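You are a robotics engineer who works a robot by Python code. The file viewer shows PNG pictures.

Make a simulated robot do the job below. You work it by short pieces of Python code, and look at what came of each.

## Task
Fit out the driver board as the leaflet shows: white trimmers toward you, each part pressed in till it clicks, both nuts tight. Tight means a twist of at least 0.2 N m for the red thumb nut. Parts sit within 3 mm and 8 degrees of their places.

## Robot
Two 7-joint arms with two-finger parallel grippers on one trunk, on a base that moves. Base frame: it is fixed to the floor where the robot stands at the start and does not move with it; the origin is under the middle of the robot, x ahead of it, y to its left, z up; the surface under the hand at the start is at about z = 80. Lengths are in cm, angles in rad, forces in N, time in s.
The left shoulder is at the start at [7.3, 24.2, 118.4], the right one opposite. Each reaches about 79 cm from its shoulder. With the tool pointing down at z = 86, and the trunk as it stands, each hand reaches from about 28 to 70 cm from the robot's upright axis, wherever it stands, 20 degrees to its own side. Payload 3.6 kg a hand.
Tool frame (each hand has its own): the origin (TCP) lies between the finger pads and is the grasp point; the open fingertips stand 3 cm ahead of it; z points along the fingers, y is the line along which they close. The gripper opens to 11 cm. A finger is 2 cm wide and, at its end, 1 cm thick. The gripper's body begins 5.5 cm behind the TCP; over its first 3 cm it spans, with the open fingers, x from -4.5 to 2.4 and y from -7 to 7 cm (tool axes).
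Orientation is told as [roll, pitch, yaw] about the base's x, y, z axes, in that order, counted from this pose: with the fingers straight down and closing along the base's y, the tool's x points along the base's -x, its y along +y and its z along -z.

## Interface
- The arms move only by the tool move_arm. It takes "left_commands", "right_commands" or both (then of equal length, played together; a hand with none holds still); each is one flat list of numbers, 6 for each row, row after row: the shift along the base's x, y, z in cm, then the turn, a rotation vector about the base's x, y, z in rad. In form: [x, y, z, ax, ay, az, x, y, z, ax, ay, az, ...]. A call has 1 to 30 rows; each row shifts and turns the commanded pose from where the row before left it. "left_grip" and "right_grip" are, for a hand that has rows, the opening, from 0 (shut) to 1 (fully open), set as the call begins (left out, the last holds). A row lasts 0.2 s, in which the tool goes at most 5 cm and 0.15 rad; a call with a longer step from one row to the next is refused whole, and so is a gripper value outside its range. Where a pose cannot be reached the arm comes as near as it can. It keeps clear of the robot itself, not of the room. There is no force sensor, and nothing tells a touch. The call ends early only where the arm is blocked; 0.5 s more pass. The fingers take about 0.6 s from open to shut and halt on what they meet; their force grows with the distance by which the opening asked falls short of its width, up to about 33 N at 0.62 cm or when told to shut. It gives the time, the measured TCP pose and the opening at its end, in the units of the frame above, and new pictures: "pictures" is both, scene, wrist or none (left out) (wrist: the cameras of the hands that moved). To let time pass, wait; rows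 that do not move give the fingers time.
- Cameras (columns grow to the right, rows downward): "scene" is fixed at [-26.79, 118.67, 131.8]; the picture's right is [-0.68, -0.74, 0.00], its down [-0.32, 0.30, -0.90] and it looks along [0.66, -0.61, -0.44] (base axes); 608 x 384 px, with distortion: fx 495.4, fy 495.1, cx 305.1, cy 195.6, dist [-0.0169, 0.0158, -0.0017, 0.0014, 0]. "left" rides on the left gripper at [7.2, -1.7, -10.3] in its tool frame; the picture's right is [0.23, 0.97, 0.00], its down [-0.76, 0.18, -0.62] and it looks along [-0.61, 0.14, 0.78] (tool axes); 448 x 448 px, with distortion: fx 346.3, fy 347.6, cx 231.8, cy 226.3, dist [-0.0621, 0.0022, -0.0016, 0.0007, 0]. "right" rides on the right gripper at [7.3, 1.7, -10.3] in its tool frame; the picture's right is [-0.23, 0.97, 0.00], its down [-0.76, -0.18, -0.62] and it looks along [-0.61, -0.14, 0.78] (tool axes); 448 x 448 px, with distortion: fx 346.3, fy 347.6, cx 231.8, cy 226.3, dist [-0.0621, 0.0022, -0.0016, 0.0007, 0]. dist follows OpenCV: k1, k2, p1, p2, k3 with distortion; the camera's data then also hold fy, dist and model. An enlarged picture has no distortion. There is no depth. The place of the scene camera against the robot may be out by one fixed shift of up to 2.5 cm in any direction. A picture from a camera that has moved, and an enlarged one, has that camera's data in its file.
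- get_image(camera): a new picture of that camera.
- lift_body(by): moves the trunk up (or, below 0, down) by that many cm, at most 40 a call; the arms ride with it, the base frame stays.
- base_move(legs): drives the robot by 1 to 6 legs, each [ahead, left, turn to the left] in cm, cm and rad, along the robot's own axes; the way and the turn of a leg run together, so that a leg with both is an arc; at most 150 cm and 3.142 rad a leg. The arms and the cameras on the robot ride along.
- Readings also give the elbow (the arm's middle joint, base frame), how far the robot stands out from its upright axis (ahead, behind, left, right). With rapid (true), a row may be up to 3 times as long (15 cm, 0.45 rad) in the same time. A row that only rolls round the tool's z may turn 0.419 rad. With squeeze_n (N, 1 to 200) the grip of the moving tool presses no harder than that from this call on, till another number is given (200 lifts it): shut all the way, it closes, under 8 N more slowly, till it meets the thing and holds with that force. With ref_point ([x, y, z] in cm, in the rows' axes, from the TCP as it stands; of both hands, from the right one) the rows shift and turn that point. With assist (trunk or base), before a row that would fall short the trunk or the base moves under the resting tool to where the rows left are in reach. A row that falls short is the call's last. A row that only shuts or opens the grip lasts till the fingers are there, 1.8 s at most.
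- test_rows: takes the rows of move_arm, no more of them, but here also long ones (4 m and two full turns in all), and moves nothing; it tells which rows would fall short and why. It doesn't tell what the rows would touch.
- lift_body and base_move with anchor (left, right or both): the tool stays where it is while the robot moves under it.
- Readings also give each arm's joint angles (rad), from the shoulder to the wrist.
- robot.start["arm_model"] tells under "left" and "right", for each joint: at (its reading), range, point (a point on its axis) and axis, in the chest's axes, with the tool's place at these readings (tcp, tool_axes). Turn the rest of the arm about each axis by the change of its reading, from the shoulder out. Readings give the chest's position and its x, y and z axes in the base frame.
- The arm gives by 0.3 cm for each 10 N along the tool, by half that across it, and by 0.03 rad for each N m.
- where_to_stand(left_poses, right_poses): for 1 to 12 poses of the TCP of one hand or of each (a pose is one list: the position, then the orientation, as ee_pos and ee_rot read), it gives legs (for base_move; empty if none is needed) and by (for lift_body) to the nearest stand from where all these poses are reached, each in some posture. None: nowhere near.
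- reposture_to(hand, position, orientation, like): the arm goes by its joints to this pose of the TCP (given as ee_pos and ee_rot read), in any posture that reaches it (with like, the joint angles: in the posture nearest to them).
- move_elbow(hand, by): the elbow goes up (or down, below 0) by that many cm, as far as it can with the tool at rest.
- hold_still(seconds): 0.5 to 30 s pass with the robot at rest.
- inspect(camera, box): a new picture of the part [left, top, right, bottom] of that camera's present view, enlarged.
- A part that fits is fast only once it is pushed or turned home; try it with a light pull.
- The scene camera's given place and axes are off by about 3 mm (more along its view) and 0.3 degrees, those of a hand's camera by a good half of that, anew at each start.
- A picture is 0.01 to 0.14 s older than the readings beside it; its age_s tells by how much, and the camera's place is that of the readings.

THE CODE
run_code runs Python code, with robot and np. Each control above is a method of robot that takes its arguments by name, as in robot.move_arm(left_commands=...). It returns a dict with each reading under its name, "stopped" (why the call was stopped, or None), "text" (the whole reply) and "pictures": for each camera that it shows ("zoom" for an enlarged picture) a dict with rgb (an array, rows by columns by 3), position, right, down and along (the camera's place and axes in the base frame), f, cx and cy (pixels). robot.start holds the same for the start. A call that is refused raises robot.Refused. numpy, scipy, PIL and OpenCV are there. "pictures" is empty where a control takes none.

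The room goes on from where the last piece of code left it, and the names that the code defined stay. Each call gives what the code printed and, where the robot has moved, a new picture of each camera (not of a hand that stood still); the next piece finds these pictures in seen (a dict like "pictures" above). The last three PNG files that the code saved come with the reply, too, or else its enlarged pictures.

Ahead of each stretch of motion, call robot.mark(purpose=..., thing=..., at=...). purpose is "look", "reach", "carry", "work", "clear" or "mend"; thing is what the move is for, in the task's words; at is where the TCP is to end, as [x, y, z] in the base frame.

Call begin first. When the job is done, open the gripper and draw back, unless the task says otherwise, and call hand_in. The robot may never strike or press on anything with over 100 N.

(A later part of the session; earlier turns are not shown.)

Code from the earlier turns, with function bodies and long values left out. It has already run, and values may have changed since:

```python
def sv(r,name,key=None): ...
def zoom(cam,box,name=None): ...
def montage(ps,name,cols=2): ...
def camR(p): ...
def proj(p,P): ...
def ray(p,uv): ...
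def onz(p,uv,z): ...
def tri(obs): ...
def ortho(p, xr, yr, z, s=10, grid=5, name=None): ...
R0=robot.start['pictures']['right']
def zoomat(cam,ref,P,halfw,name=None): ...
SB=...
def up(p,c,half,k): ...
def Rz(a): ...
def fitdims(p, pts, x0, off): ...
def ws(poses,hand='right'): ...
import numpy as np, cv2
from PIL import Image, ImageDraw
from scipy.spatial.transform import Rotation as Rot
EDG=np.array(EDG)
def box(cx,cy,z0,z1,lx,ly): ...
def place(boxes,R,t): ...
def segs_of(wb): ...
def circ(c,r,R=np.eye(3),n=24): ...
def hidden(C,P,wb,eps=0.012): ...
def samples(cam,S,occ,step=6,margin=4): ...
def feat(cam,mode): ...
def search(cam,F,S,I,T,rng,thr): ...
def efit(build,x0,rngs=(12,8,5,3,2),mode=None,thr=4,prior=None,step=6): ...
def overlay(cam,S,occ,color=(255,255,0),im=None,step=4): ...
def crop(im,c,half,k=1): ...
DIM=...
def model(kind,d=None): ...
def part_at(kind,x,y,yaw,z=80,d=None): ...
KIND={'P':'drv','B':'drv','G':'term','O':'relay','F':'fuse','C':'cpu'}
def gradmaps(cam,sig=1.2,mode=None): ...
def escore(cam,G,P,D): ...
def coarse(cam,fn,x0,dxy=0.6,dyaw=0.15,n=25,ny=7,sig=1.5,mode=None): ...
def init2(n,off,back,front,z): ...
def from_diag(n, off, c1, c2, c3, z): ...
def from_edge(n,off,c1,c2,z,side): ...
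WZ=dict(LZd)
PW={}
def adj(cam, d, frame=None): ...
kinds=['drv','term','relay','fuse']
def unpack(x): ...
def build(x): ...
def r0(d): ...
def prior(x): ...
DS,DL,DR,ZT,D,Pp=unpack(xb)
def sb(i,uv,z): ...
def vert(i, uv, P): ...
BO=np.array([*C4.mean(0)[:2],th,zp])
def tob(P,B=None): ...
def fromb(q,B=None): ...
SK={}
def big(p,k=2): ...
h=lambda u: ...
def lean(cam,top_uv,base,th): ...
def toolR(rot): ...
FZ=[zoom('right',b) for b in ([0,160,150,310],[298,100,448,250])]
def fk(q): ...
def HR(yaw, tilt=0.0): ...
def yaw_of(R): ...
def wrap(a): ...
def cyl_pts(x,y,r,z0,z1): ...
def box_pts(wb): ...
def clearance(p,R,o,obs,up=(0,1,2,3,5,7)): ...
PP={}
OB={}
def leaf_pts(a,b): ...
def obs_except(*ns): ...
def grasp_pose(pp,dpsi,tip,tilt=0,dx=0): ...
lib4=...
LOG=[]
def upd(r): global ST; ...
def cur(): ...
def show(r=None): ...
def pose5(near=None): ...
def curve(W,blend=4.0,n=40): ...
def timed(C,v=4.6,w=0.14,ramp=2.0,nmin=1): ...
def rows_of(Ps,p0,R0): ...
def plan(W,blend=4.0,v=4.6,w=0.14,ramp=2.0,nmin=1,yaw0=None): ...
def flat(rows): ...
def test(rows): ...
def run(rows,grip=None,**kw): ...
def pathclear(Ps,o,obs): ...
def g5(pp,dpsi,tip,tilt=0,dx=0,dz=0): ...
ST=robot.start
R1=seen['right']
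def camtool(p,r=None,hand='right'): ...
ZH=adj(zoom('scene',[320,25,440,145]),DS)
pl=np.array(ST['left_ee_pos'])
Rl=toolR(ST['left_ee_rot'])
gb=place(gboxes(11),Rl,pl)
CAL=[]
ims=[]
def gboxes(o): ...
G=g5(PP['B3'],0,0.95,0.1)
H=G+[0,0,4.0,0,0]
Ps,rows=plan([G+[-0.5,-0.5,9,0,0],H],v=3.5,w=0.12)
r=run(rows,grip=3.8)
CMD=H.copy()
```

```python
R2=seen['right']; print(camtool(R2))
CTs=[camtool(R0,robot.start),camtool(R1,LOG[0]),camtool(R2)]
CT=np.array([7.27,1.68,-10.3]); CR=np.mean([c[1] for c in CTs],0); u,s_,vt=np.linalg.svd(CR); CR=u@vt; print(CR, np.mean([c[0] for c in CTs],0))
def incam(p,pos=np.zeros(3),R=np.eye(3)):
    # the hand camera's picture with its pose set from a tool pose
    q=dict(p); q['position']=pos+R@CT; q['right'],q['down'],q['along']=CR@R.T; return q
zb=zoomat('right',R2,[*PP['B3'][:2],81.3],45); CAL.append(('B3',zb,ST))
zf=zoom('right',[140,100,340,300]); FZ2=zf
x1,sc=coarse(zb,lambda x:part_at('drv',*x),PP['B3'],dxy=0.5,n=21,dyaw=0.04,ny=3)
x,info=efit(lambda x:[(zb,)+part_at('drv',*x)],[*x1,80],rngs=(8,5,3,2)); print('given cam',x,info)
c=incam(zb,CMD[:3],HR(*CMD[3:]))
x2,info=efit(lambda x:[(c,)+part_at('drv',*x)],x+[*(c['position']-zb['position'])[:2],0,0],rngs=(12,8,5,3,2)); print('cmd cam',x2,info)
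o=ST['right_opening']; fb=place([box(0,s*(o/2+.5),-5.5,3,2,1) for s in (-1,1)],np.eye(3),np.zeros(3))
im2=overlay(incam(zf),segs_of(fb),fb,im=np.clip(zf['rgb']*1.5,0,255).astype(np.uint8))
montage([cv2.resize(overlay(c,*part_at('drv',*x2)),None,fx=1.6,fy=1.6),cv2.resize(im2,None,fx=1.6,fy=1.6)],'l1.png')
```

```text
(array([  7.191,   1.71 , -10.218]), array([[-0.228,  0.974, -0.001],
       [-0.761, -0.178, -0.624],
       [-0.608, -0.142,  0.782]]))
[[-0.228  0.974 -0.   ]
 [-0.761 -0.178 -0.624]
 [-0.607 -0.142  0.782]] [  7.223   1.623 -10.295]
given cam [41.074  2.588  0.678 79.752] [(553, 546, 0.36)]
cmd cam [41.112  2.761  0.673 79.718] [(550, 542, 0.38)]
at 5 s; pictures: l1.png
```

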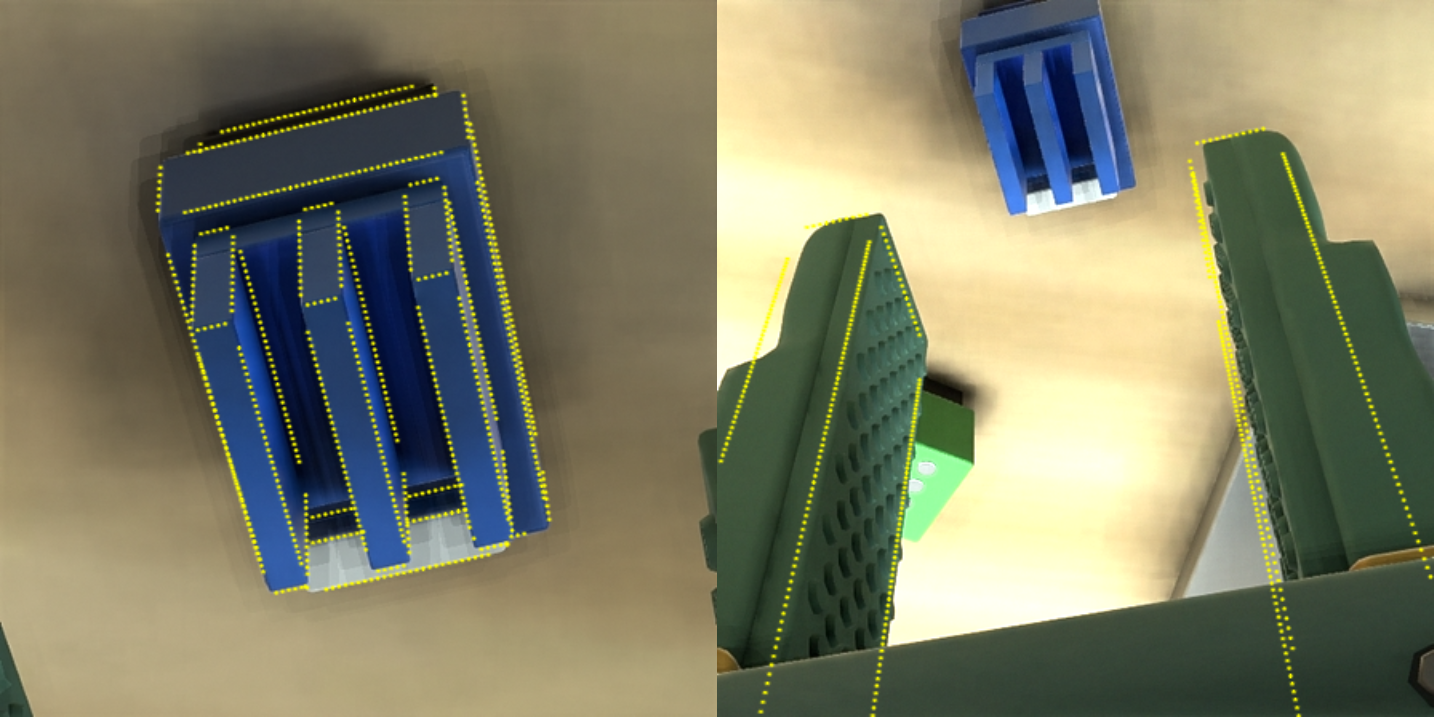

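```python
CT0=CT.copy(); CR0=CR.copy()
def incamd(p,d,pos=np.zeros(3),R=np.eye(3)):
    q=dict(p); q['position']=pos+R@(CT0+CR0.T@d[:3]); q['right'],q['down'],q['along']=(Rot.from_rotvec(d[3:6]).as_matrix()@CR0)@R.T; return q
def fsegs(o,hw,off,sides):
    S=[]
    for s in sides:
        y=s*(o/2+off)
        S+=[[[hw,y+s*.1,3],[hw,y+s*.55,3]],[[-hw*.8,y,3],[hw*.8,y,3]],[[-hw,y,2.7],[-hw,y,-2]]]
    return np.array(S,float)
dark=lambda im:[np.sqrt(im[...,0]+5)*14]
views=[(FZ[0],10.99,(-1,)),(FZ[1],10.99,(1,)),(FZ2,3.77,(-1,))]
def build(x):
    return [(incamd(p,x[:6]),fsegs(o,x[6],x[7],s),[],dark) for p,o,s in views]
xf,info=efit(build,[0,0,-0.1,0,0,0,1,0.03],rngs=(10,6,4,3,2),prior=lambda x:np.concatenate([x[:3]/[.15,.15,.3],x[3:6]/0.003,[(x[6]-0.97)/0.03,(x[7]-.03)/.05]])*2)
print(xf,info)
montage([overlay(*v[:3],im=np.clip(v[0]['rgb']*1.5,0,255).astype(np.uint8)) for v in build(xf)],'l1.png',3)
# parts in three views
def campose(p):
    R=camR(p).T@CR0; u,s_,vt=np.linalg.svd(R); R=u@vt; return p['position']-R@CT0,R
def meanpose(p,r):
    a,Ra=campose(p); b=np.array(r['right_ee_pos']); Rb=toolR(r['right_ee_rot'])
    return (a+b)/2,Rot.from_matrix([Ra,Rb]).mean().as_matrix()
VW=[[(n,WZ[n]) for n in ['B3','G2','G3','O2','FB']],[(n,c) for n,c,_ in CAL[:5]],[('B3',zb),('G2',zoomat('right',R2,[*PP['G2'][:2],81.3],45))]]
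MP=[meanpose(R0,robot.start),meanpose(R1,LOG[0]),meanpose(R2,ST)]
ns=['B3','G2','G3','O2','FB']
def build(x):
    d=x[:6]; zt=x[6]; sc=x[7:11]; e=x[11:29].reshape(3,6); P=dict(zip(ns,x[29:].reshape(-1,3))); V=[]
    for vw,(p,R),ee in zip(VW,MP,e):
        for n,c in vw:
            k=KIND[n[0]]
            V.append((incamd(c,d,p+ee[:3],Rot.from_rotvec(ee[3:]).as_matrix()@R),)+part_at(k,*P[n],z=zt,d=np.array(DIM[k])*sc[kinds.index(k)]))
    return V
x0=np.concatenate([[0,0,-0.3,0,0,0,80,1,1,1,1],np.zeros(18)]+[PP[n] for n in ns])
pr=lambda x:np.concatenate([(x[:3]-xf[:3])/[.05,.05,.12],x[3:6]/0.003,[(x[6]-80)/.3],(x[7:11]-1)/.02,(x[11:29].reshape(3,6)/[.05,.05,.05,.002,.002,.002]).ravel()])*3
xc,info=efit(build,x0,rngs=(14,10,6,4,3,2),prior=pr); print(xc[:6],xc[6],xc[7:11]); print(xc[11:29].reshape(3,6)); print(xc[29:].reshape(-1,3)); print(info)
```

```text
[-0.118  0.088 -0.24   0.     0.    -0.     0.971  0.081] [(47, 47, 0.05), (50, 47, 0.14), (35, 34, 0.12)]
[-0.118  0.087 -0.237 -0.    -0.    -0.007] 80.12111616621978 [0.992 0.999 0.987 0.982]
[[-0.003 -0.831  0.002  0.021 -0.008  0.002]
 [ 0.057  0.685 -0.394 -0.028 -0.012 -0.01 ]
 [ 0.249 -0.    -0.003  0.     0.    -0.   ]]
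[[ 41.2     2.392   0.673]
 [ 35.463  10.174   1.659]
 [ 48.727   3.11    3.061]
 [ 50.701  -9.532   2.225]
 [ 41.64  -10.922   1.927]]
[(258, 234, 0.37), (95, 94, 0.21), (84, 80, 0.37), (91, 86, 0.37), (84, 72, 0.35), (333, 221, 0.43), (122, 82, 0.26), (91, 54, 0.36), (114, 112, 0.37), (105, 95, 0.39), (550, 536, 0.59), (176, 161, 0.35)]
at 5 s; pictures: l1.png
```

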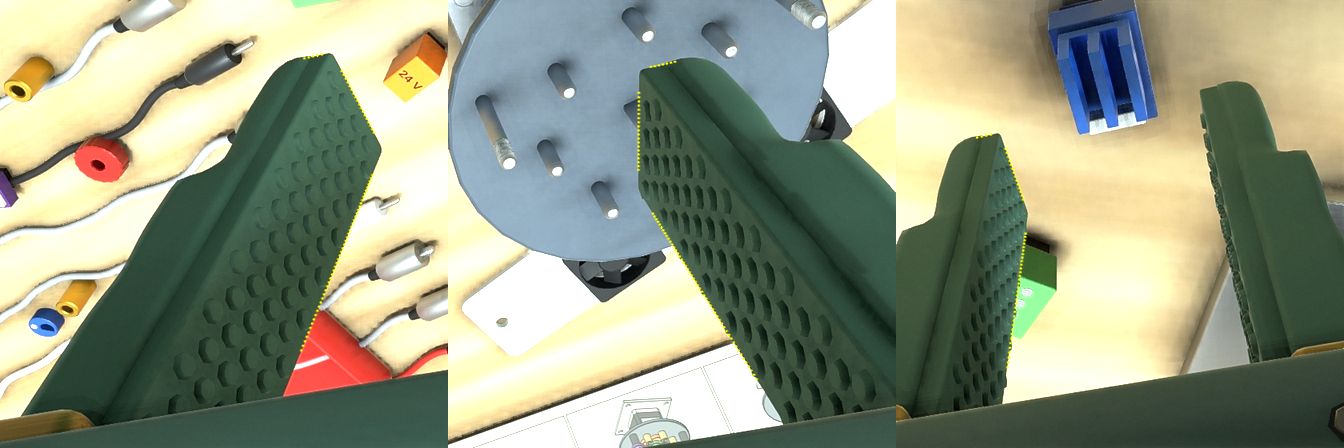

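```python
lib5=r'''
def efit(build,x0,rngs=(12,8,5,3,2),mode=None,thr=4,prior=None,step=6,sig=1.0,cov=False):
    x=np.array(x0,float); V=build(x); Fs=[feat(v[0],v[3] if len(v)>3 else mode) for v in V]
    for rng in rngs:
        V=build(x); obs=[]
        for v,F in zip(V,Fs):
            cam,S,occ=v[:3]
            I,T=samples(cam,S,occ,step)
            if len(I)==0: obs.append(None); continue
            q,n,w=search(cam,F,S,I,T,rng,thr); k=w>0
            obs.append((I[k],T[k],q[k],n[k],w[k],len(I)))
        def res(x,split=False):
            o=[]
            for v,ob in zip(build(x),obs):
                if ob is None or len(ob[0])==0: o.append(np.zeros(0)); continue
                cam,S=v[:2]; I,T,q,n,w,_=ob
                P=S[I,0]+(S[I,1]-S[I,0])*T[:,None]
                o.append(((proj(cam,P)-q)*n).sum(1))
            return o if split else np.concatenate(o)
        w0=np.concatenate([ob[4] for ob in obs if ob is not None]+[np.zeros(0)])
        pf=(lambda x:np.atleast_1d(prior(x))) if prior is not None else (lambda x:np.zeros(0))
        r=res(x); rp=pf(x); E=np.eye(len(x))*1e-4
        J=np.stack([(res(x+e)-r)/1e-4 for e in E],1); Jp=np.stack([(pf(x+e)-rp)/1e-4 for e in E],1)
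        dx=np.zeros(len(x)); fs=max(0.7,rng/4)
        for it in range(12):
            rr=r+J@dx; w=w0/(1+(rr/(fs*(3 if it==0 else 1)))**2)/sig**2
            A=(J*w[:,None]).T@J+Jp.T@Jp+1e-6*np.eye(len(x))
            dx=-np.linalg.solve(A,(J*w[:,None]).T@r+Jp.T@rp)
        x=x+dx
    rr=res(x,True)
    info=[(0,0,0) if ob is None or len(r)==0 else (ob[5],len(r),round(float(np.median(np.abs(r))),2)) for r,ob in zip(rr,obs)]
    if cov: return x,info,np.sqrt(np.diag(np.linalg.inv(A)))
    return x,info
'''
open('lib5.py','w').write(lib5); exec(lib5)
def buildf(x):
    return [(incamd(p,x[:6]),fsegs(o,x[6],x[7],s),[],dark) for p,o,s in views]
xf,info,sd=efit(buildf,[0,0,-0.1,0,0,0,1,0.03],rngs=(10,6,4,3,2),prior=lambda x:np.concatenate([x[:3]/[.15,.15,.3],x[3:6]/0.003,[(x[6]-0.97)/0.03,(x[7]-.03)/.05]]),sig=1.5,cov=True)
print(xf,sd,info)
pr=lambda x:np.concatenate([(x[:3]-xf[:3])/[.05,.05,.1],x[3:6]/0.003,[(x[6]-80)/.3],(x[7:11]-1)/.02,(x[11:29].reshape(3,6)/[.05,.05,.05,.002,.002,.002]).ravel()])
x0[:3]=xf[:3]
xc,info,sd=efit(build,x0,rngs=(20,14,10,6,4,3,2),prior=pr,sig=2,cov=True); print(xc[:6],xc[6],xc[7:11],sd[:11]); print(xc[11:29].reshape(3,6)); print(xc[29:].reshape(-1,3)); print(info)
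```

```text
[-0.105  0.082 -0.225  0.     0.001 -0.001  0.971  0.076] [0.032 0.034 0.037 0.002 0.002 0.001 0.007 0.012] [(47, 47, 0.08), (50, 47, 0.18), (35, 34, 0.2)]
[-0.103  0.089 -0.184  0.003 -0.    -0.001] 80.09025578388672 [0.992 0.993 0.987 0.99 ] [0.047 0.048 0.087 0.002 0.002 0.002 0.107 0.003 0.003 0.004 0.004]
[[ 0.003  0.037 -0.031  0.    -0.     0.   ]
 [ 0.004 -0.061  0.073  0.    -0.001  0.   ]
 [-0.007  0.023 -0.044 -0.    -0.    -0.001]]
[[ 41.013   2.431   0.676]
 [ 35.25   10.136   1.665]
 [ 48.506   3.133   3.071]
 [ 50.709  -9.501   2.239]
 [ 41.648 -10.998   1.94 ]]
[(258, 253, 0.24), (95, 91, 0.29), (84, 82, 0.28), (95, 94, 0.23), (83, 82, 0.33), (325, 321, 0.28), (121, 119, 0.27), (104, 97, 0.35), (124, 124, 0.31), (104, 104, 0.46), (551, 543, 0.41), (179, 163, 0.43)]
at 5 s; pictures: none, as the robot has not moved
```

```python
dcal=np.array([-0.105,0.085,-0.215,0.002,0.0003,-0.001])
CT=CT0+CR0.T@dcal[:3]; CR=Rot.from_rotvec(dcal[3:]).as_matrix()@CR0; print(CT)
SC={'drv':0.992,'term':0.993,'relay':0.988,'fuse':0.99,'cpu':0.993}
for k in SC: DIM[k]=list(np.array(DIM[k])*SC[k])
ZT=80.08
lib6=r'''
def sync():
    global EST,PIC
    PIC=robot.get_image(camera='right')['pictures']['right']; EST=meanpose(PIC,ST); PIC=incam(PIC,*EST); return PIC
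def cur(): return EST[0].copy(),EST[1].copy()
def zw(P,half):
    return incam(zoomat('right',PIC,P,half),*EST)
def fingers(o=None):
    o=ST['right_opening'] if o is None else o
    b=[]
    for s in (-1,1): b+=[box(0,s*(o/2+.5),0.2,3.1,2.15,1.15),box(0,s*(o/2+.8),-5.5,0.4,2.3,1.75)]
    b+=[box(0,0,-8.5,-5.4,5,14)]
    return place(b,EST[1],EST[0])
def run(rows,grip=None,**kw):
    if grip is not None: kw['right_grip']=float(np.clip(grip/11,0,1))
    p0,R0_=cur(); rows=np.array(rows,float).reshape(-1,6)
    r=upd(robot.move_arm(right_commands=flat(rows),**kw)); sync()
    for w in rows: R0_=Rot.from_rotvec(w[3:]).as_matrix()@R0_
    print('t',r['t'],'pose',pose5(),'miss',EST[0]-p0-rows[:,:3].sum(0),Rot.from_matrix(EST[1]@R0_.T).as_rotvec(),'open',r['right_opening'],'stop',r['stopped'],'\n   q',r['right_joint angles'],'elbow',r['right_elbow'])
    return r
def locate(n,dxy=0.5,dyaw=0.06,name='l1.png'):
    k=KIND[n[0]]; c3=np.array([*PP[n][:2],81.3]); dist=np.linalg.norm(c3-PIC['position'])
    cam=zw(c3,int(max(38,346*(2.6 if k!='cpu' else 4.2)/dist))); fo=fingers()
    def fn(x):
        S,wb=part_at(k,x[0],x[1],x[2],x[3] if len(x)>3 else ZT); return S,wb+fo
    x1,sc=coarse(cam,fn,PP[n],dxy=dxy,n=int(dxy*40)+1,dyaw=dyaw,ny=5,sig=2)
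    x,info=efit(lambda x:[(cam,)+fn(x)],[*x1,ZT],rngs=(8,5,3,2),prior=lambda x:(x[3]-ZT)/0.05,sig=8)
    xz,_=efit(lambda x:[(cam,)+fn(x)],x,rngs=(3,2))
    print(n,'found',x,'shift',x[:3]-PP[n],'free z',xz[3].round(3),info)
    montage([overlay(cam,*fn(x)),PIC['rgb']],name)
    return x
'''
open('lib6.py','w').write(lib6); exec(lib6)
sync(); xB=locate('B3')
```

```text
[  7.36    1.593 -10.521]
B3 found [41.015  2.402  0.677 80.089] shift [ 0.095 -0.098  0.006] free z 80.161 [(511, 503, 0.48)]
at 5 s; pictures: l1.png
```

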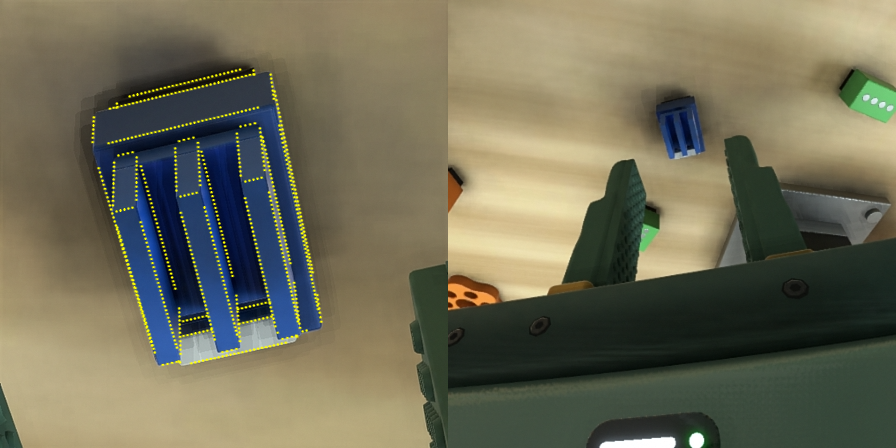

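```python
TH=0.266
def bench(a,b): return (Rz(TH)@[a,b,0])[:2]
def ab(P): return (Rz(-TH)@[P[0],P[1],0])[:2]
def stand(a,b,phi): return np.array([*bench(a,b),TH+np.radians(phi)])
def base_now(): return np.array(ST['robot x, y, heading'],float)
def to_now(P5,S):
    B=base_now(); q=Rz(-S[2])@[P5[0]-S[0],P5[1]-S[1],0]; w=Rz(B[2])@q
    return np.array([w[0]+B[0],w[1]+B[1],P5[2],P5[3]-S[2]+B[2],P5[4]])
def vtest(Ws,S):
    a=pose5(); W=[to_now(w,S) for w in Ws]; out=[a]
    for w in W:
        n=int(np.ceil(abs(w[3]-out[-1][3])/1.5))+1; l=out[-1]
        out+=[l+(w-l)*t for t in np.linspace(0,1,n+1)[1:]]
    t=test(rows_of(np.array(out[1:]),*cur()))
    return 'ok' if t.startswith('every') else t[t.find('short:')+7:][:170]
def sock5(n,dpsi,z,tilt=0):
    P=fromb([SK[n][0],SK[n][1],0]); return np.array([P[0],P[1],z,BO[2]+dpsi,tilt])
up5=np.array([0,0,1.,0,0])
SA=stand(8,58,35)
for n,d in (('J1',0),('J1',np.pi),('J4',np.pi),('X1',0),('CPU',0),('K3',0)):
    w=sock5(n,d,85.5); print(n,d,vtest([w+8*up5,w],SA))
for n,d in (('B1',0),('B2',-np.pi+2*np.pi),('P1',0),('P1',-np.pi),('P2',0),('P2',-np.pi),('G1',-np.pi/2),('FR',-np.pi),('O1',0),('O1',-np.pi),('CPU',-np.pi),('G2',-np.pi),('FY',0),('G3',-np.pi)):
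    w=g5(PP[n],d,0.9); print(n,round(w[3],2),vtest([w+14*up5,w],SA))
```

```text
J1 0 ok
J1 3.141592653589793 ok
J4 3.141592653589793 ok
X1 0 ok
CPU 0 ok
K3 0 ok
B1 0.4 row 1, 2, 3, 4 (row 1: joint 4 at its end (1 is at the shoulder); short by 19.2 cm and 0.332 rad; another posture of the arm reaches the last pose; with assist the robot 
B2 0.19 row 1, 2, 3 (row 1: joint 4 at its end (1 is at the shoulder); short by 21.8 cm and 0.419 rad; another posture of the arm reaches the last pose; with assist the robot loo
P1 1.52 row 1, 2, 3 (row 1: joint 4 at its end (1 is at the shoulder); short by 5.3 cm and 0.017 rad; the last pose is in reach with the trunk moved by 5.0 cm; with assist the ro
P1 -1.62 row 2, 3, 4, 5 (row 2: joint 4 at its end (1 is at the shoulder); short by 4.1 cm and 0.279 rad; the last pose is in reach with the trunk moved by 5.0 cm; with assist the
P2 0.87 row 1, 2, 3 (row 1: joint 4 at its end (1 is at the shoulder); short by 12.0 cm and 0.157 rad; the last pose is in reach with the trunk moved by 10.0 cm; with assist the 
P2 -2.27 row 2, 3, 4, 5 (row 2: joint 4 at its end (1 is at the shoulder); short by 11.0 cm and 0.75 rad; the last pose is in reach with the trunk moved by 10.0 cm; with assist th
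G1 0.36 row 1, 2, 3 (row 1: joint 4 at its end (1 is at the shoulder); short by 11.0 cm and 0.227 rad; another posture of the arm reaches the last pose; with assist the robot loo
FR -1.51 row 2, 3 (row 2: joint 4 at its end (1 is at the shoulder); short by 11.9 cm and 0.506 rad; another posture of the arm reaches the last pose; with assist the robot looks 
O1 1.82 row 1, 2, 3 (row 1: joint 4 at its end (1 is at the shoulder); short by 20.7 cm and 0.07 rad; another posture of the arm reaches the last pose; with assist the robot look
O1 -1.32 row 1, 2, 3, 4, 5 (row 1: joint 4 at its end (1 is at the shoulder); short by 8.5 cm and 0.332 rad; another posture of the arm reaches the last pose; with assist the robo
CPU -0.46 ok
G2 -1.47 row 1, 2, 3, 4, 5 (row 1: joint 4 at its end (1 is at the shoulder); short by 6.7 cm and 0.244 rad; another posture of the arm reaches the last pose; with assist the robo
FY -0.35 row 3, 4 (row 3: the arm is stretched; short by 1.0 cm and 0.017 rad; the last pose is in reach with the trunk moved by -5.0 cm; with assist the robot looks for a place f
G3 -0.07 row 1, 2, 3, 4 (row 1: joint 4 at its end (1 is at the shoulder); short by 16.0 cm and 0.262 rad; another posture of the arm reaches the last pose; with assist the robot
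at 5 s; pictures: scene
```

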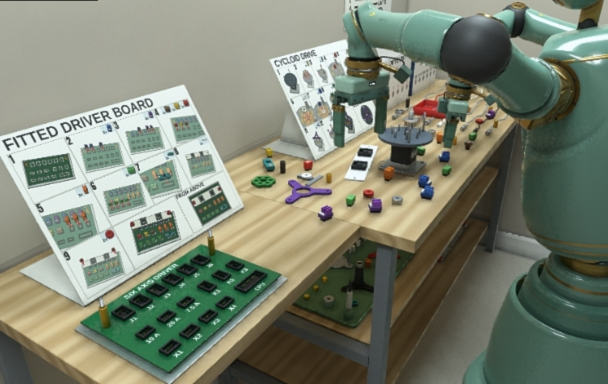

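```python
def shoulder(S): return S[:2]+(Rz(S[2])@[10.75,-24.2,0])[:2]
def swing(A,B,S,rmin=36,n=4):
    # way points from A to B that keep away from the shoulder
    sh=shoulder(S); out=[]
    da,db=A[:2]-sh,B[:2]-sh; ra,rb=np.linalg.norm(da),np.linalg.norm(db); aa=np.arctan2(da[1],da[0]); d=wrap(np.arctan2(db[1],db[0])-aa)
    for t in np.linspace(0,1,n+2)[1:-1]:
        w=A+(B-A)*t; v=w[:2]-sh; r=np.linalg.norm(v); rm=min(rmin,ra+(rb-ra)*t)
        if r<rm: w[:2]=sh+v/r*rm
        out.append(w)
    return out
def vtest2(n,d,S,start,tilt=0,tip=0.9):
    w=g5(PP[n],d,tip,tilt); h=w.copy(); h[2]=97
    return round(w[3],2),round(float(np.linalg.norm(w[:2]-shoulder(S))),1),vtest([start]+swing(start,h,S)+[h,w],S)
for S in (stand(2.6,68,20),stand(6.2,71,10)):
    print(ab(shoulder(S)))
    for n,d in (('J1',0),('J1',np.pi)):
        w=sock5(n,d,85.5); print(n,d,vtest([w+8*up5,w],S))
    s0=sock5('J4',0,95); s1=sock5('J4',np.pi,95)
    for n,d,s in (('B1',0,s1),('B2',np.pi,s1),('P1',0,s0),('P1',-np.pi,s0),('P2',0,s0),('P2',-np.pi,s0),('G1',-np.pi/2,s0),('FR',-np.pi,s0),('O1',0,s0),('O1',-np.pi,s0),('CPU',-np.pi,s0),('G2',-np.pi,s0),('G3',-np.pi,s0)):
        print(n,vtest2(n,d,S,s))
```

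```text
[20.979 48.936]
J1 0 ok
J1 3.141592653589793 ok
B1 (np.float64(0.4), 35.8, 'ok')
B2 (np.float64(0.19), 42.0, 'ok')
P1 (np.float64(1.52), 32.2, 'ok')
P1 (np.float64(-1.62), 32.2, 'row 10, 11, 12, 13 (row 10: joint 3, 7 at its end (1 is at the shoulder); short by 1.0 cm and 0.052 rad; another posture of the arm reaches the last pose; with assist the')
P2 (np.float64(0.87), 30.1, 'ok')
P2 (np.float64(-2.27), 30.1, 'row 8, 9, 10, 11, 12, 13 (row 8: joint 3, 7 at its end (1 is at the shoulder); short by 0.6 cm and 0.035 rad; another posture of the arm reaches the last pose; with assis')
G1 (np.float64(0.36), 34.9, 'ok')
FR (np.float64(-1.51), 57.7, 'ok')
O1 (np.float64(1.82), 46.3, 'ok')
O1 (np.float64(-1.32), 46.3, 'ok')
CPU (np.float64(-0.46), 64.0, 'row 11, 12, 13 (row 11: the arm is stretched; short by 0.9 cm and 0.017 rad; the last pose is in reach with the trunk moved by -15.0 cm; with assist the robot looks for a')
G2 (np.float64(-1.47), 50.8, 'ok')
G3 (np.float64(-0.07), 64.4, 'row 12, 13 (row 12: the arm is stretched; short by 5.5 cm and 0.035 rad; no clear posture reaches the last pose from here; it does with the base 0.0 cm ahead and -10.0 to')
[20.989 49.034]
J1 0 ok
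J1 3.141592653589793 ok
B1 (np.float64(0.4), 35.9, 'ok')
B2 (np.float64(0.19), 42.1, 'ok')
P1 (np.float64(1.52), 32.2, 'ok')
P1 (np.float64(-1.62), 32.2, 'row 11, 12, 13 (row 11: joint 3, 7 at its end (1 is at the shoulder); short by 2.2 cm and 0.105 rad; another posture of the arm reaches the last pose; with assist the rob')
P2 (np.float64(0.87), 30.2, 'ok')
P2 (np.float64(-2.27), 30.2, 'row 9, 10, 11, 12, 13 (row 9: joint 3, 7 at its end (1 is at the shoulder); short by 3.2 cm and 0.14 rad; another posture of the arm reaches the last pose; with assist th')
G1 (np.float64(0.36), 34.9, 'ok')
FR (np.float64(-1.51), 57.7, 'ok')
O1 (np.float64(1.82), 46.4, 'ok')
O1 (np.float64(-1.32), 46.4, 'ok')
CPU (np.float64(-0.46), 64.0, 'row 11, 12, 13 (row 11: the arm is stretched; short by 0.9 cm and 0.017 rad; the last pose is in reach with the trunk moved by -15.0 cm; with assist the robot looks for a')
G2 (np.float64(-1.47), 50.9, 'ok')
G3 (np.float64(-0.07), 64.4, 'row 12, 13 (row 12: the arm is stretched; short by 5.7 cm and 0.035 rad; no clear posture reaches the last pose from here; it does with the base 0.0 cm ahead and -10.0 to')
at 5 s; pictures: scene
```

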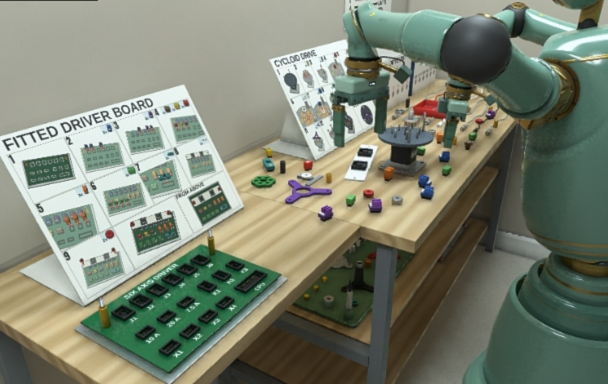

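```python
def g5z(x,dpsi,tip,tilt=0,dx=0):
    g=g5(x[:3],dpsi,tip,tilt,dx); g[2]+=x[3]-80; g[3]=pose5()[3]+wrap(g[3]-pose5()[3]); return g
G=g5z(xB,0,0.92,0.1); print(G)
Ps,rows=plan([G+[0,0,2,0,0],G],v=1.6,blend=1.5,ramp=1); print(len(rows),pathclear(Ps,3.8,obs_except('B3')))
r=run(rows); print(G-pose5())
r=run(np.zeros(6),grip=0)
def inhand(kind,dpsi,tip,tilt=0,dx=0,name='l2.png',x0=None,show_=True):
    # pose of the held part in the tool frame: (x,y,z, turn about z, lean about the closing axis, roll)
    R0_=HR(dpsi,tilt).T; t0=np.array([0,0,3.])-R0_@(np.array([0,0,tip])+dx*HR(dpsi)[:,0])
    if x0 is not None: R0_,t0=x0
    c3=EST[0]+EST[1]@(t0+R0_@[0,0,1.4]); cam=incam(zw(c3,56 if kind!='cpu' else 100))
    o=ST['right_opening']; fo=[(EST[1].T@R,EST[1].T@(c-EST[0]),h) for R,c,h in fingers()]
    def pose(x): return Rot.from_rotvec(x[3:6]).as_matrix()@R0_,t0+x[:3]
    def fn(x):
        wb=place(model(kind),*pose(x)); return segs_of(wb),wb+fo
    best=None
    for ox in ((-0.12,0,0.12) if x0 is None else (0,)):
        x,info=efit(lambda x:[(cam,)+fn(x)],[ox,0,0,0,0,0],rngs=(14,9,5,3,2),prior=lambda x:x/[.3,.1,.12,.012,.03,.012],sig=2.5)
        if best is None or info[0][1]/(info[0][2]+.3)>best[0]: best=(info[0][1]/(info[0][2]+.3),x,info)
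    _,x,info=best
    print('in hand',x,info)
    if show_: montage([overlay(cam,*fn(x)),PIC['rgb']],name)
    return pose(x)
HELD=inhand('drv',0,0.92,0.1)
```

```text
[40.781  2.214 83.994  0.677  0.1  ]
4 (0.9, 'disc', 4, 3)
t 5.8 pose [40.889  2.3   84.059  0.674  0.105] miss [0.108 0.086 0.066] [-0.    -0.006 -0.003] open 3.77 stop None 
   q [1.979, 0.155, -1.888, 1.963, 1.909, -1.421, 1.545] elbow [42.04, -26.51, 112.11]
[-0.108 -0.086 -0.066  0.003 -0.005]
t 6.4 pose [40.877  2.189 84.051  0.675  0.103] miss [-0.013 -0.111 -0.008] [-0.001  0.002  0.001] open 1.89 stop None 
   q [1.979, 0.157, -1.888, 1.967, 1.908, -1.419, 1.545] elbow [42.04, -26.51, 112.11]
in hand [ 0.107  0.019  0.065 -0.005 -0.002 -0.001] [(389, 374, 0.49)]
at 6 s; pictures: scene, right, l2.png
```

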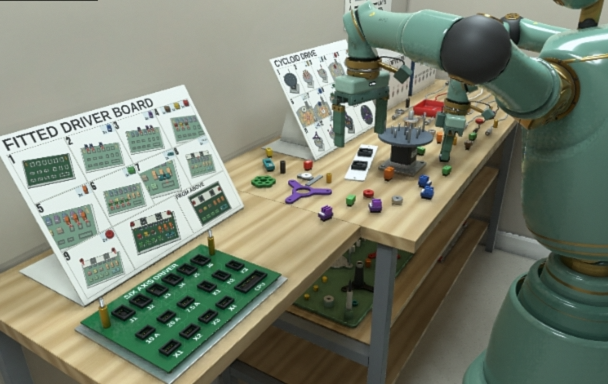

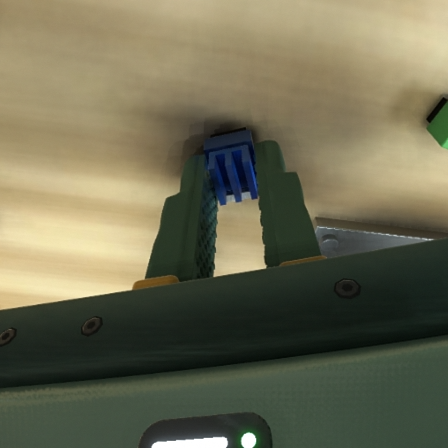

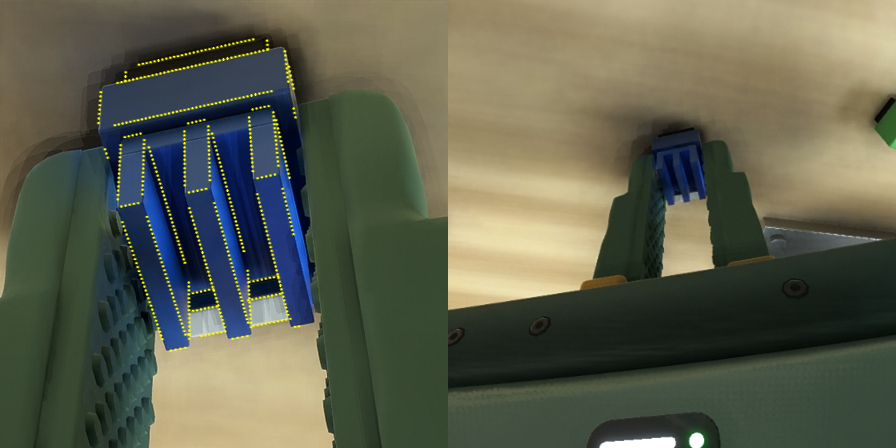

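```python
def leg(A,B):
    d=(Rz(-A[2])@[B[0]-A[0],B[1]-A[1],0])[:2]; th=wrap(B[2]-A[2])
    if abs(th)<1e-6: return [float(d[0]),float(d[1]),0.]
    V=np.array([[np.sin(th),-(1-np.cos(th))],[1-np.cos(th),np.sin(th)]])/th
    v=np.linalg.solve(V,d); return [float(v[0]),float(v[1]),float(th)]
def drive(Ss,**kw):
    A=base_now(); legs=[]
    for S in Ss: legs.append([round(x,3) for x in leg(A,S)]); A=S
    r=upd(robot.base_move(legs=legs,**kw)); sync()
    B=base_now(); print('t',r['t'],'legs',legs,'base',B,'ab',ab(B),'phi',round(np.degrees(B[2]-TH),1),'stop',r['stopped'],'pose',pose5(),'out',r['stands out']); return r
tgt=sock5('J4',np.pi,85.5)
robot.mark(purpose='carry',thing='blue driver',at=list(tgt[:3]))
a=pose5()
Ps,rows=plan([a+[-0.3,-0.6,7,0,0],a+[-0.5,-3,16,0.25,0]],v=3.5,blend=4); print(test(rows),pathclear(Ps,1.9,obs_except('B3')))
r=run(rows); del OB['B3']
SA=stand(2.6,68,20)
r=drive([stand(-2.5,36,20)])
```

```text
every row is in reach (1.94, 'disc', 4, 0)
t 8.2 pose [ 40.276  -0.67  100.081   0.926   0.101] miss [-0.1    0.141  0.03 ] [0.001 0.004 0.001] open 1.89 stop None 
   q [2.272, 0.319, -1.655, 2.009, 2.41, -1.639, 1.223] elbow [38.75, -31.18, 121.32]
t 11.3 legs [[-1.138, 36.909, 0.615]] base [-12.59   34.99    0.614] ab [-2.949 37.069] phi 19.9 stop None pose [ 21.012  57.41  100.018   1.539   0.101] out [46.4, 30.0, 60.5, 36.7]
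at 11 s; pictures: scene, right, left
```

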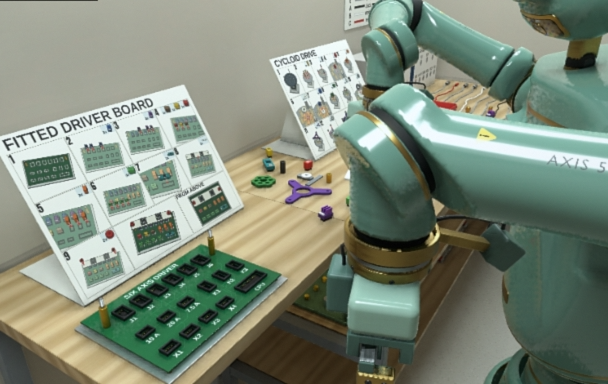

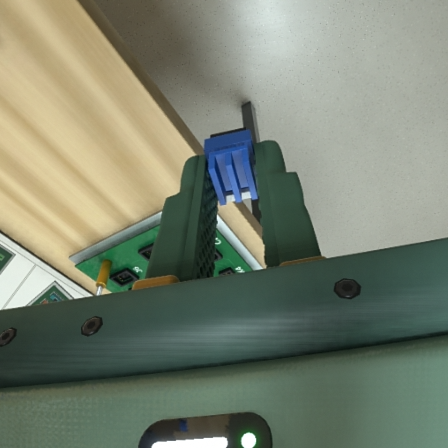

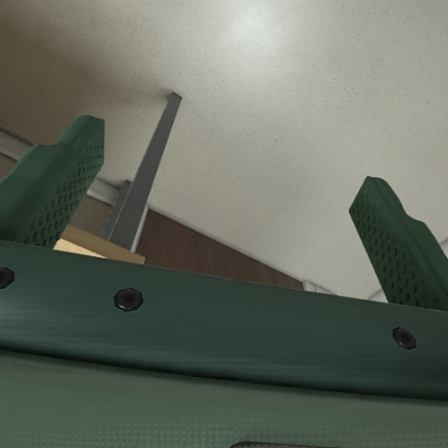

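```python
print(ab(onz(seen['left'],(380,292),0)))
r=drive([SA])
```

```text
[ 78.476 219.018]
t 14.0 legs [[15.779, 27.176, 0.001]] base [-14.84   66.28    0.619] ab [ 3.105 67.85 ] phi 20.2 stop None pose [ 18.626  88.573 100.036   1.542   0.103] out [46.4, 32.1, 60.4, 36.7]
at 14 s; pictures: scene, right, left
```

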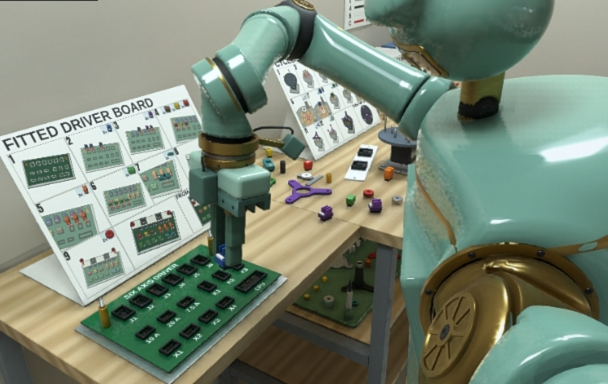

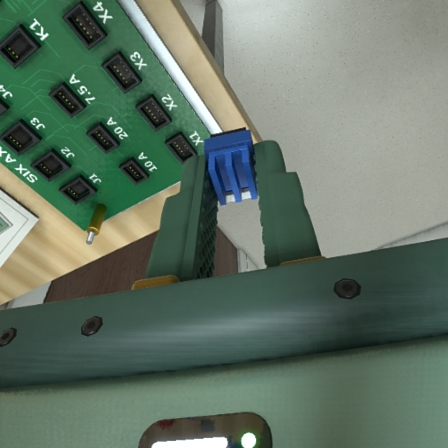

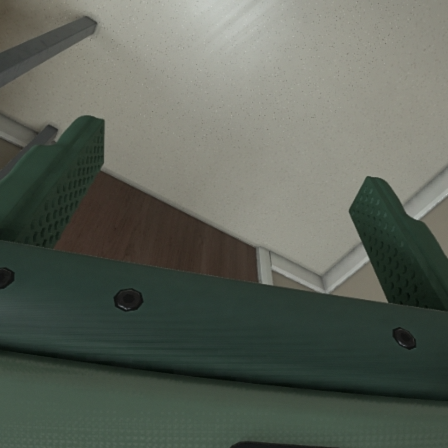

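```python
BV1=[incam(zoom('right',b),*EST) for b in ([0,0,125,125],[85,45,210,170],[0,115,135,250])]; EST_BV1=EST
z6=[incam(zoom('right',b),*EST) for b in ([10,125,95,210],[50,0,145,95],[0,20,95,115])]
montage(BV1+z6,'l1.png',3)
```

```text
at 14 s; pictures: l1.png
```

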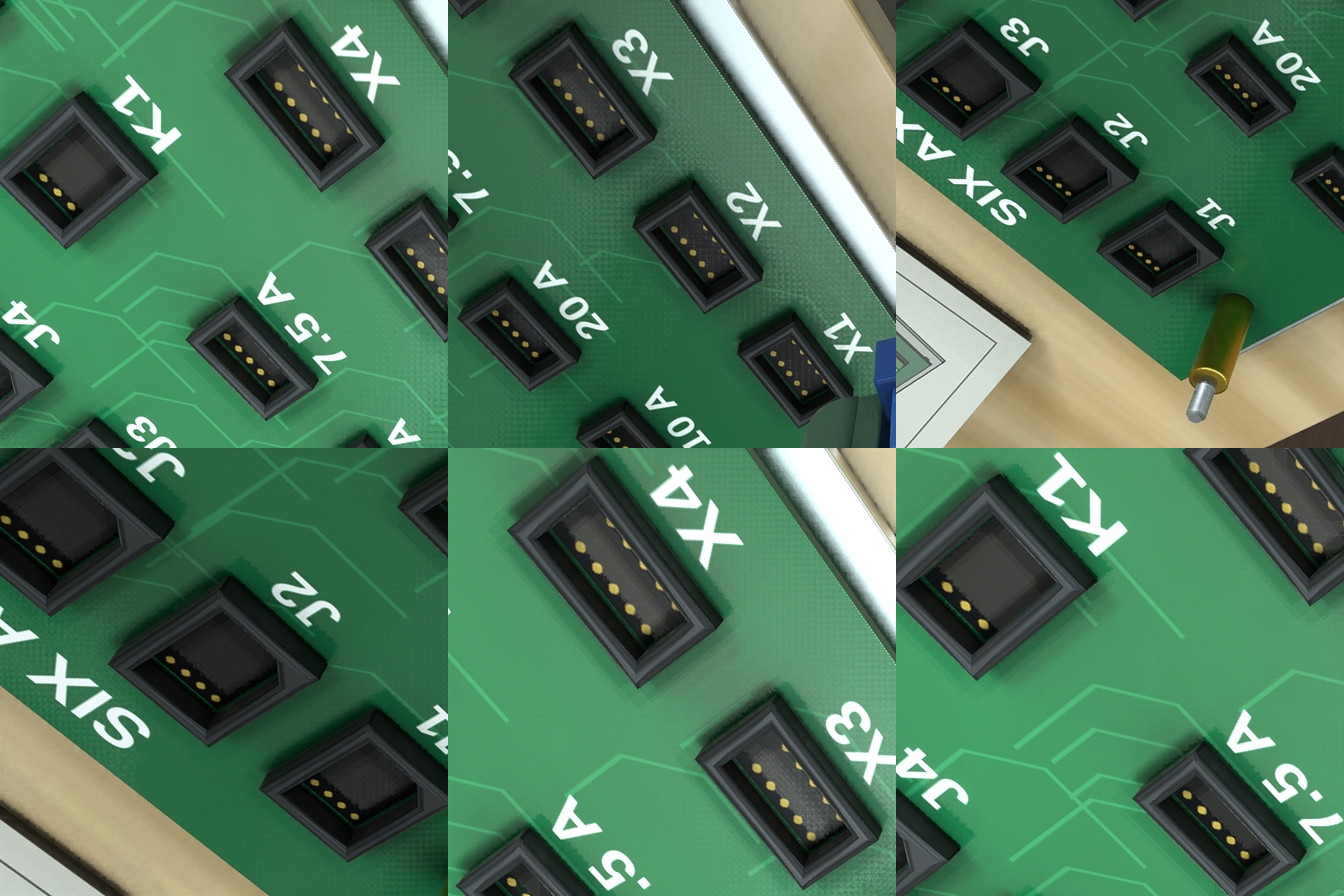

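```python
lib7=r'''
EFACE=[]
for e in EDG:
    EFACE.append([(i,e[0][i]) for i in range(3) if e[0][i]==e[1][i]])
def outline(C,wb):
    out=[]
    for R,c,h in wb:
        o=(C-c)@R; S=(EDG*h)@R.T+c
        k=[(o[f[0][0]]*f[0][1]>h[f[0][0]])!=(o[f[1][0]]*f[1][1]>h[f[1][0]]) for f in EFACE]
        out.append(S[np.array(k)])
    return np.concatenate(out)
def layout(L):
    d={}
    for i in range(6): d['J%d'%(i+1)]=(5.3,(2.5-i)*L[0],L[1],L[2])
    for i in range(3): d['F%d'%(i+1)]=(L[3],L[4]-i*L[5],L[6],L[7])
    for i in range(3): d['K%d'%(i+1)]=(L[8],L[9]-i*L[10],L[11],L[12])
    for i in range(4): d['X%d'%(i+1)]=(L[13],L[14]-i*L[15],L[16],L[17])
    d['CPU']=(L[18],L[19],L[20],L[21]); return d
def bpose(B):
    R=Rz(B[2])
    if len(B)>4: R=Rot.from_rotvec([B[4],B[5],0]).as_matrix()@R
    return R,np.array([B[0],B[1],B[3]])
def sockets(B,L,only=None):
    return place([box(v[0],v[1],0,L[22],v[2],v[3]) for n,v in layout(L).items() if only is None or n in only],*bpose(B))
def posts(B): return place([box(5.3,s*12,0,5.2,1.3,1.3) for s in (-1,1)],*bpose(B))
def greenf(im): return [(im[...,1]-0.5*(im[...,0]+im[...,2]))*2]
'''
open('lib7.py','w').write(lib7); exec(lib7)
L0v=np.array([3.5,3.05,2.3, -1.1,9.95,4.2,1.8,2.45, -1.13,-3.5,3.66,2.85,1.95, -6.5,10.28,4.0,1.9,2.65, -6.5,-8.6,2.4,6.2, 0.55])
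def shiftcam(c,e,about=None):
    q=dict(c); Rr=Rot.from_rotvec(e[3:]).as_matrix(); about=c['position'] if about is None else about
    q['position']=about+Rr@(c['position']-about)+e[:3]; q['right'],q['down'],q['along']=camR(c)@Rr.T; return q
fo=fingers()
def bv(c,B,L,extra=[]):
    wb=sockets(B,L); return (c,outline(c['position'],wb),wb+posts(B)+extra,greenf)
B1,info=efit(lambda x:[bv(c,x,L0v,fo) for c in BV1],BO,rngs=(20,14,8,4,3)); print(B1,BO,info)
def buildb(x):
    return [bv(adj(c,x[27:33]),x[:4],x[4:27]) for c in SB]+[bv(shiftcam(c,x[33:39],EST_BV1[0]),x[:4],x[4:27],fo) for c in BV1]
x0=np.concatenate([BO,L0v,DS,[*(BO-B1)[:2],BO[3]-B1[3],0,0,0]])
pr=lambda x:np.concatenate([(x[27:33]-DS)/[.3,.3,.3,.003,.003,.003],x[33:39]/[.07,.07,.06,.003,.003,.003],(x[4:27]-L0v)/.2])
xq,info,sd=efit(buildb,x0,rngs=(8,5,3,2),prior=pr,sig=2,cov=True); print(xq[:4],sd[:4]); print(xq[4:27]); print(sd[4:27]); print(xq[27:33],xq[33:],info)
V=buildb(xq); montage([overlay(*v[:3]) for v in V[6:]],'l1.png',3); montage([overlay(*v[:3]) for v in V[:4]],'l2.png',2)
```

```text
[33.838 87.498  0.265 81.707] [33.864 87.755  0.272 81.55 ] [(237, 196, 0.51), (215, 171, 0.49), (205, 205, 0.41)]
[33.945 87.532  0.268 81.573] [0.133 0.091 0.002 0.14 ]
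[ 3.511  3.148  2.28  -1.113 10.032  4.213  1.726  2.485 -1.108 -3.41   3.713  2.926  1.891 -6.519 10.33   4.012  1.81   2.69  -6.512 -8.525  2.526  6.104
  0.569]
[0.015 0.018 0.012 0.029 0.043 0.018 0.013 0.014 0.029 0.017 0.018 0.02  0.013 0.051 0.047 0.017 0.012 0.014 0.052 0.041 0.025 0.043 0.008]
[ 1.211 -0.341 -0.362 -0.002  0.002  0.   ] [-0.004  0.001 -0.003 -0.     0.001  0.001] [(236, 236, 0.12), (363, 363, 0.2), (280, 280, 0.17), (314, 314, 0.2), (377, 377, 0.26), (165, 165, 0.32), (237, 237, 0.36), (212, 212, 0.29), (207, 207, 0.3)]
at 14 s; pictures: l1.png, l2.png
```

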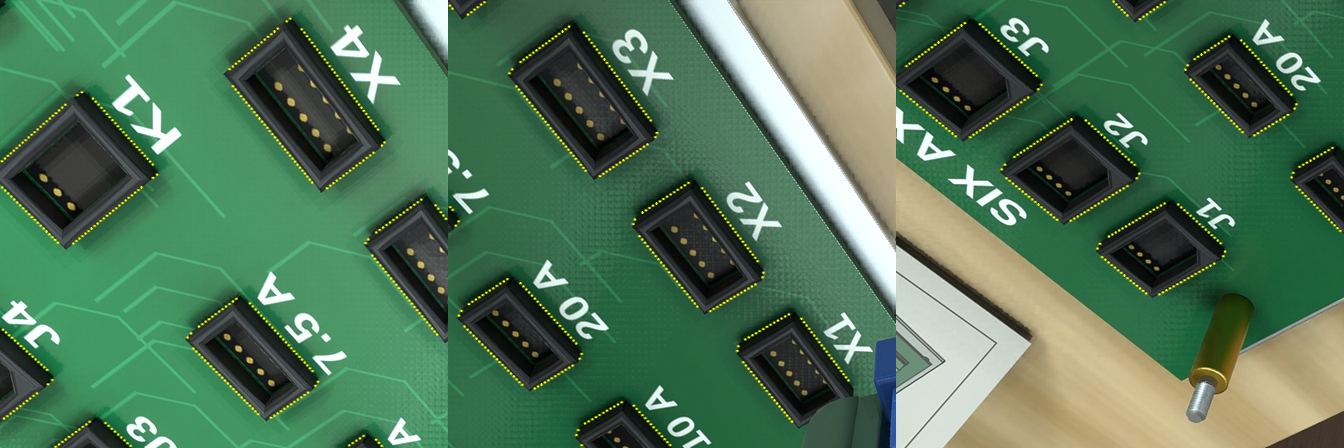

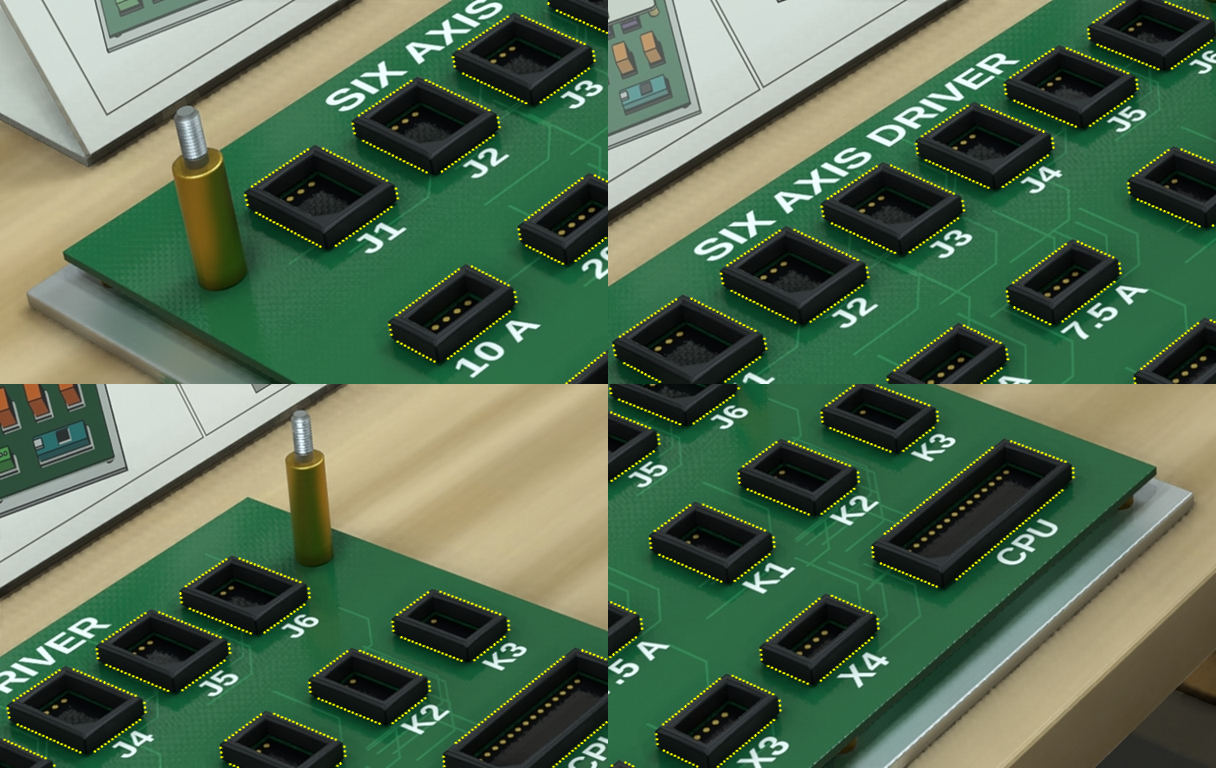

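```python
LY=np.array([3.5,3.13,2.28, -1.1,10.0,4.2,1.72,2.48, -1.1,-3.4,3.7,2.92,1.89, -6.5,10.3,4.0,1.81,2.68, -6.5,-8.5,2.52,6.09, 0.57])
BO,info=efit(lambda x:[bv(c,x,LY,fo) for c in BV1],B1,rngs=(5,3,2)); print(BO,info)
PYAW={'J':np.pi,'F':-np.pi/2,'K':np.pi,'X':-np.pi/2,'C':np.pi/2}
def seat5(sock,h,B=None,held=None,flip=False,near=None,bias=(0,0)):
    B=BO if B is None else B; Rh,th_=HELD if held is None else held
    Rb,tb=bpose(B); v=layout(LY)[sock]
    Rp=Rb@Rz(PYAW[sock[0]]+(np.pi if flip else 0)); tp=tb+Rb@[v[0]+bias[0],v[1]+bias[1],h]
    Rt=Rp@Rh.T; y=yaw_of(Rt); near=pose5()[3] if near is None else near; y=near+wrap(y-near)
    z=Rz(-y)@Rt[:,2]; tl=np.arctan2(z[0],-z[2]); Rt=HR(y,tl)
    return np.array([*(tp-Rt@th_),y,tl])
def postpts(B):
    return np.vstack([np.vstack([cyl_pts(*fromb([5.3,s*12,0],B)[:2],0.62,B[3],B[3]+3.6),cyl_pts(*fromb([5.3,s*12,0],B)[:2],0.3,B[3]+3.6,B[3]+5.2)]) for s in (-1,1)])
OB['posts']=postpts(BO)
H=seat5('J4',0.6+1.7); Z=seat5('J4',0); print(H,Z,clearance(Z[:3],HR(*Z[3:]),2.5,OB))
Ps,rows=plan([H+[-1.5,0,5,-0.15,0],H],v=4,w=0.14,blend=4); print(len(rows),test(rows),pathclear(Ps,1.9,OB))
```

```text
[33.906 87.502  0.267 81.664] [(239, 239, 0.32), (212, 211, 0.28), (207, 207, 0.21)]
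[39.658 87.282 87.946  3.407  0.098] [39.658 87.282 85.646  3.407  0.098] [('leaf1', (5.01, 6)), ('posts', (5.23, 4)), ('wall', (21.9, 6))]
16 every row is in reach (6.16, 'leaf1', 6, 15)
at 14 s; pictures: scene
```

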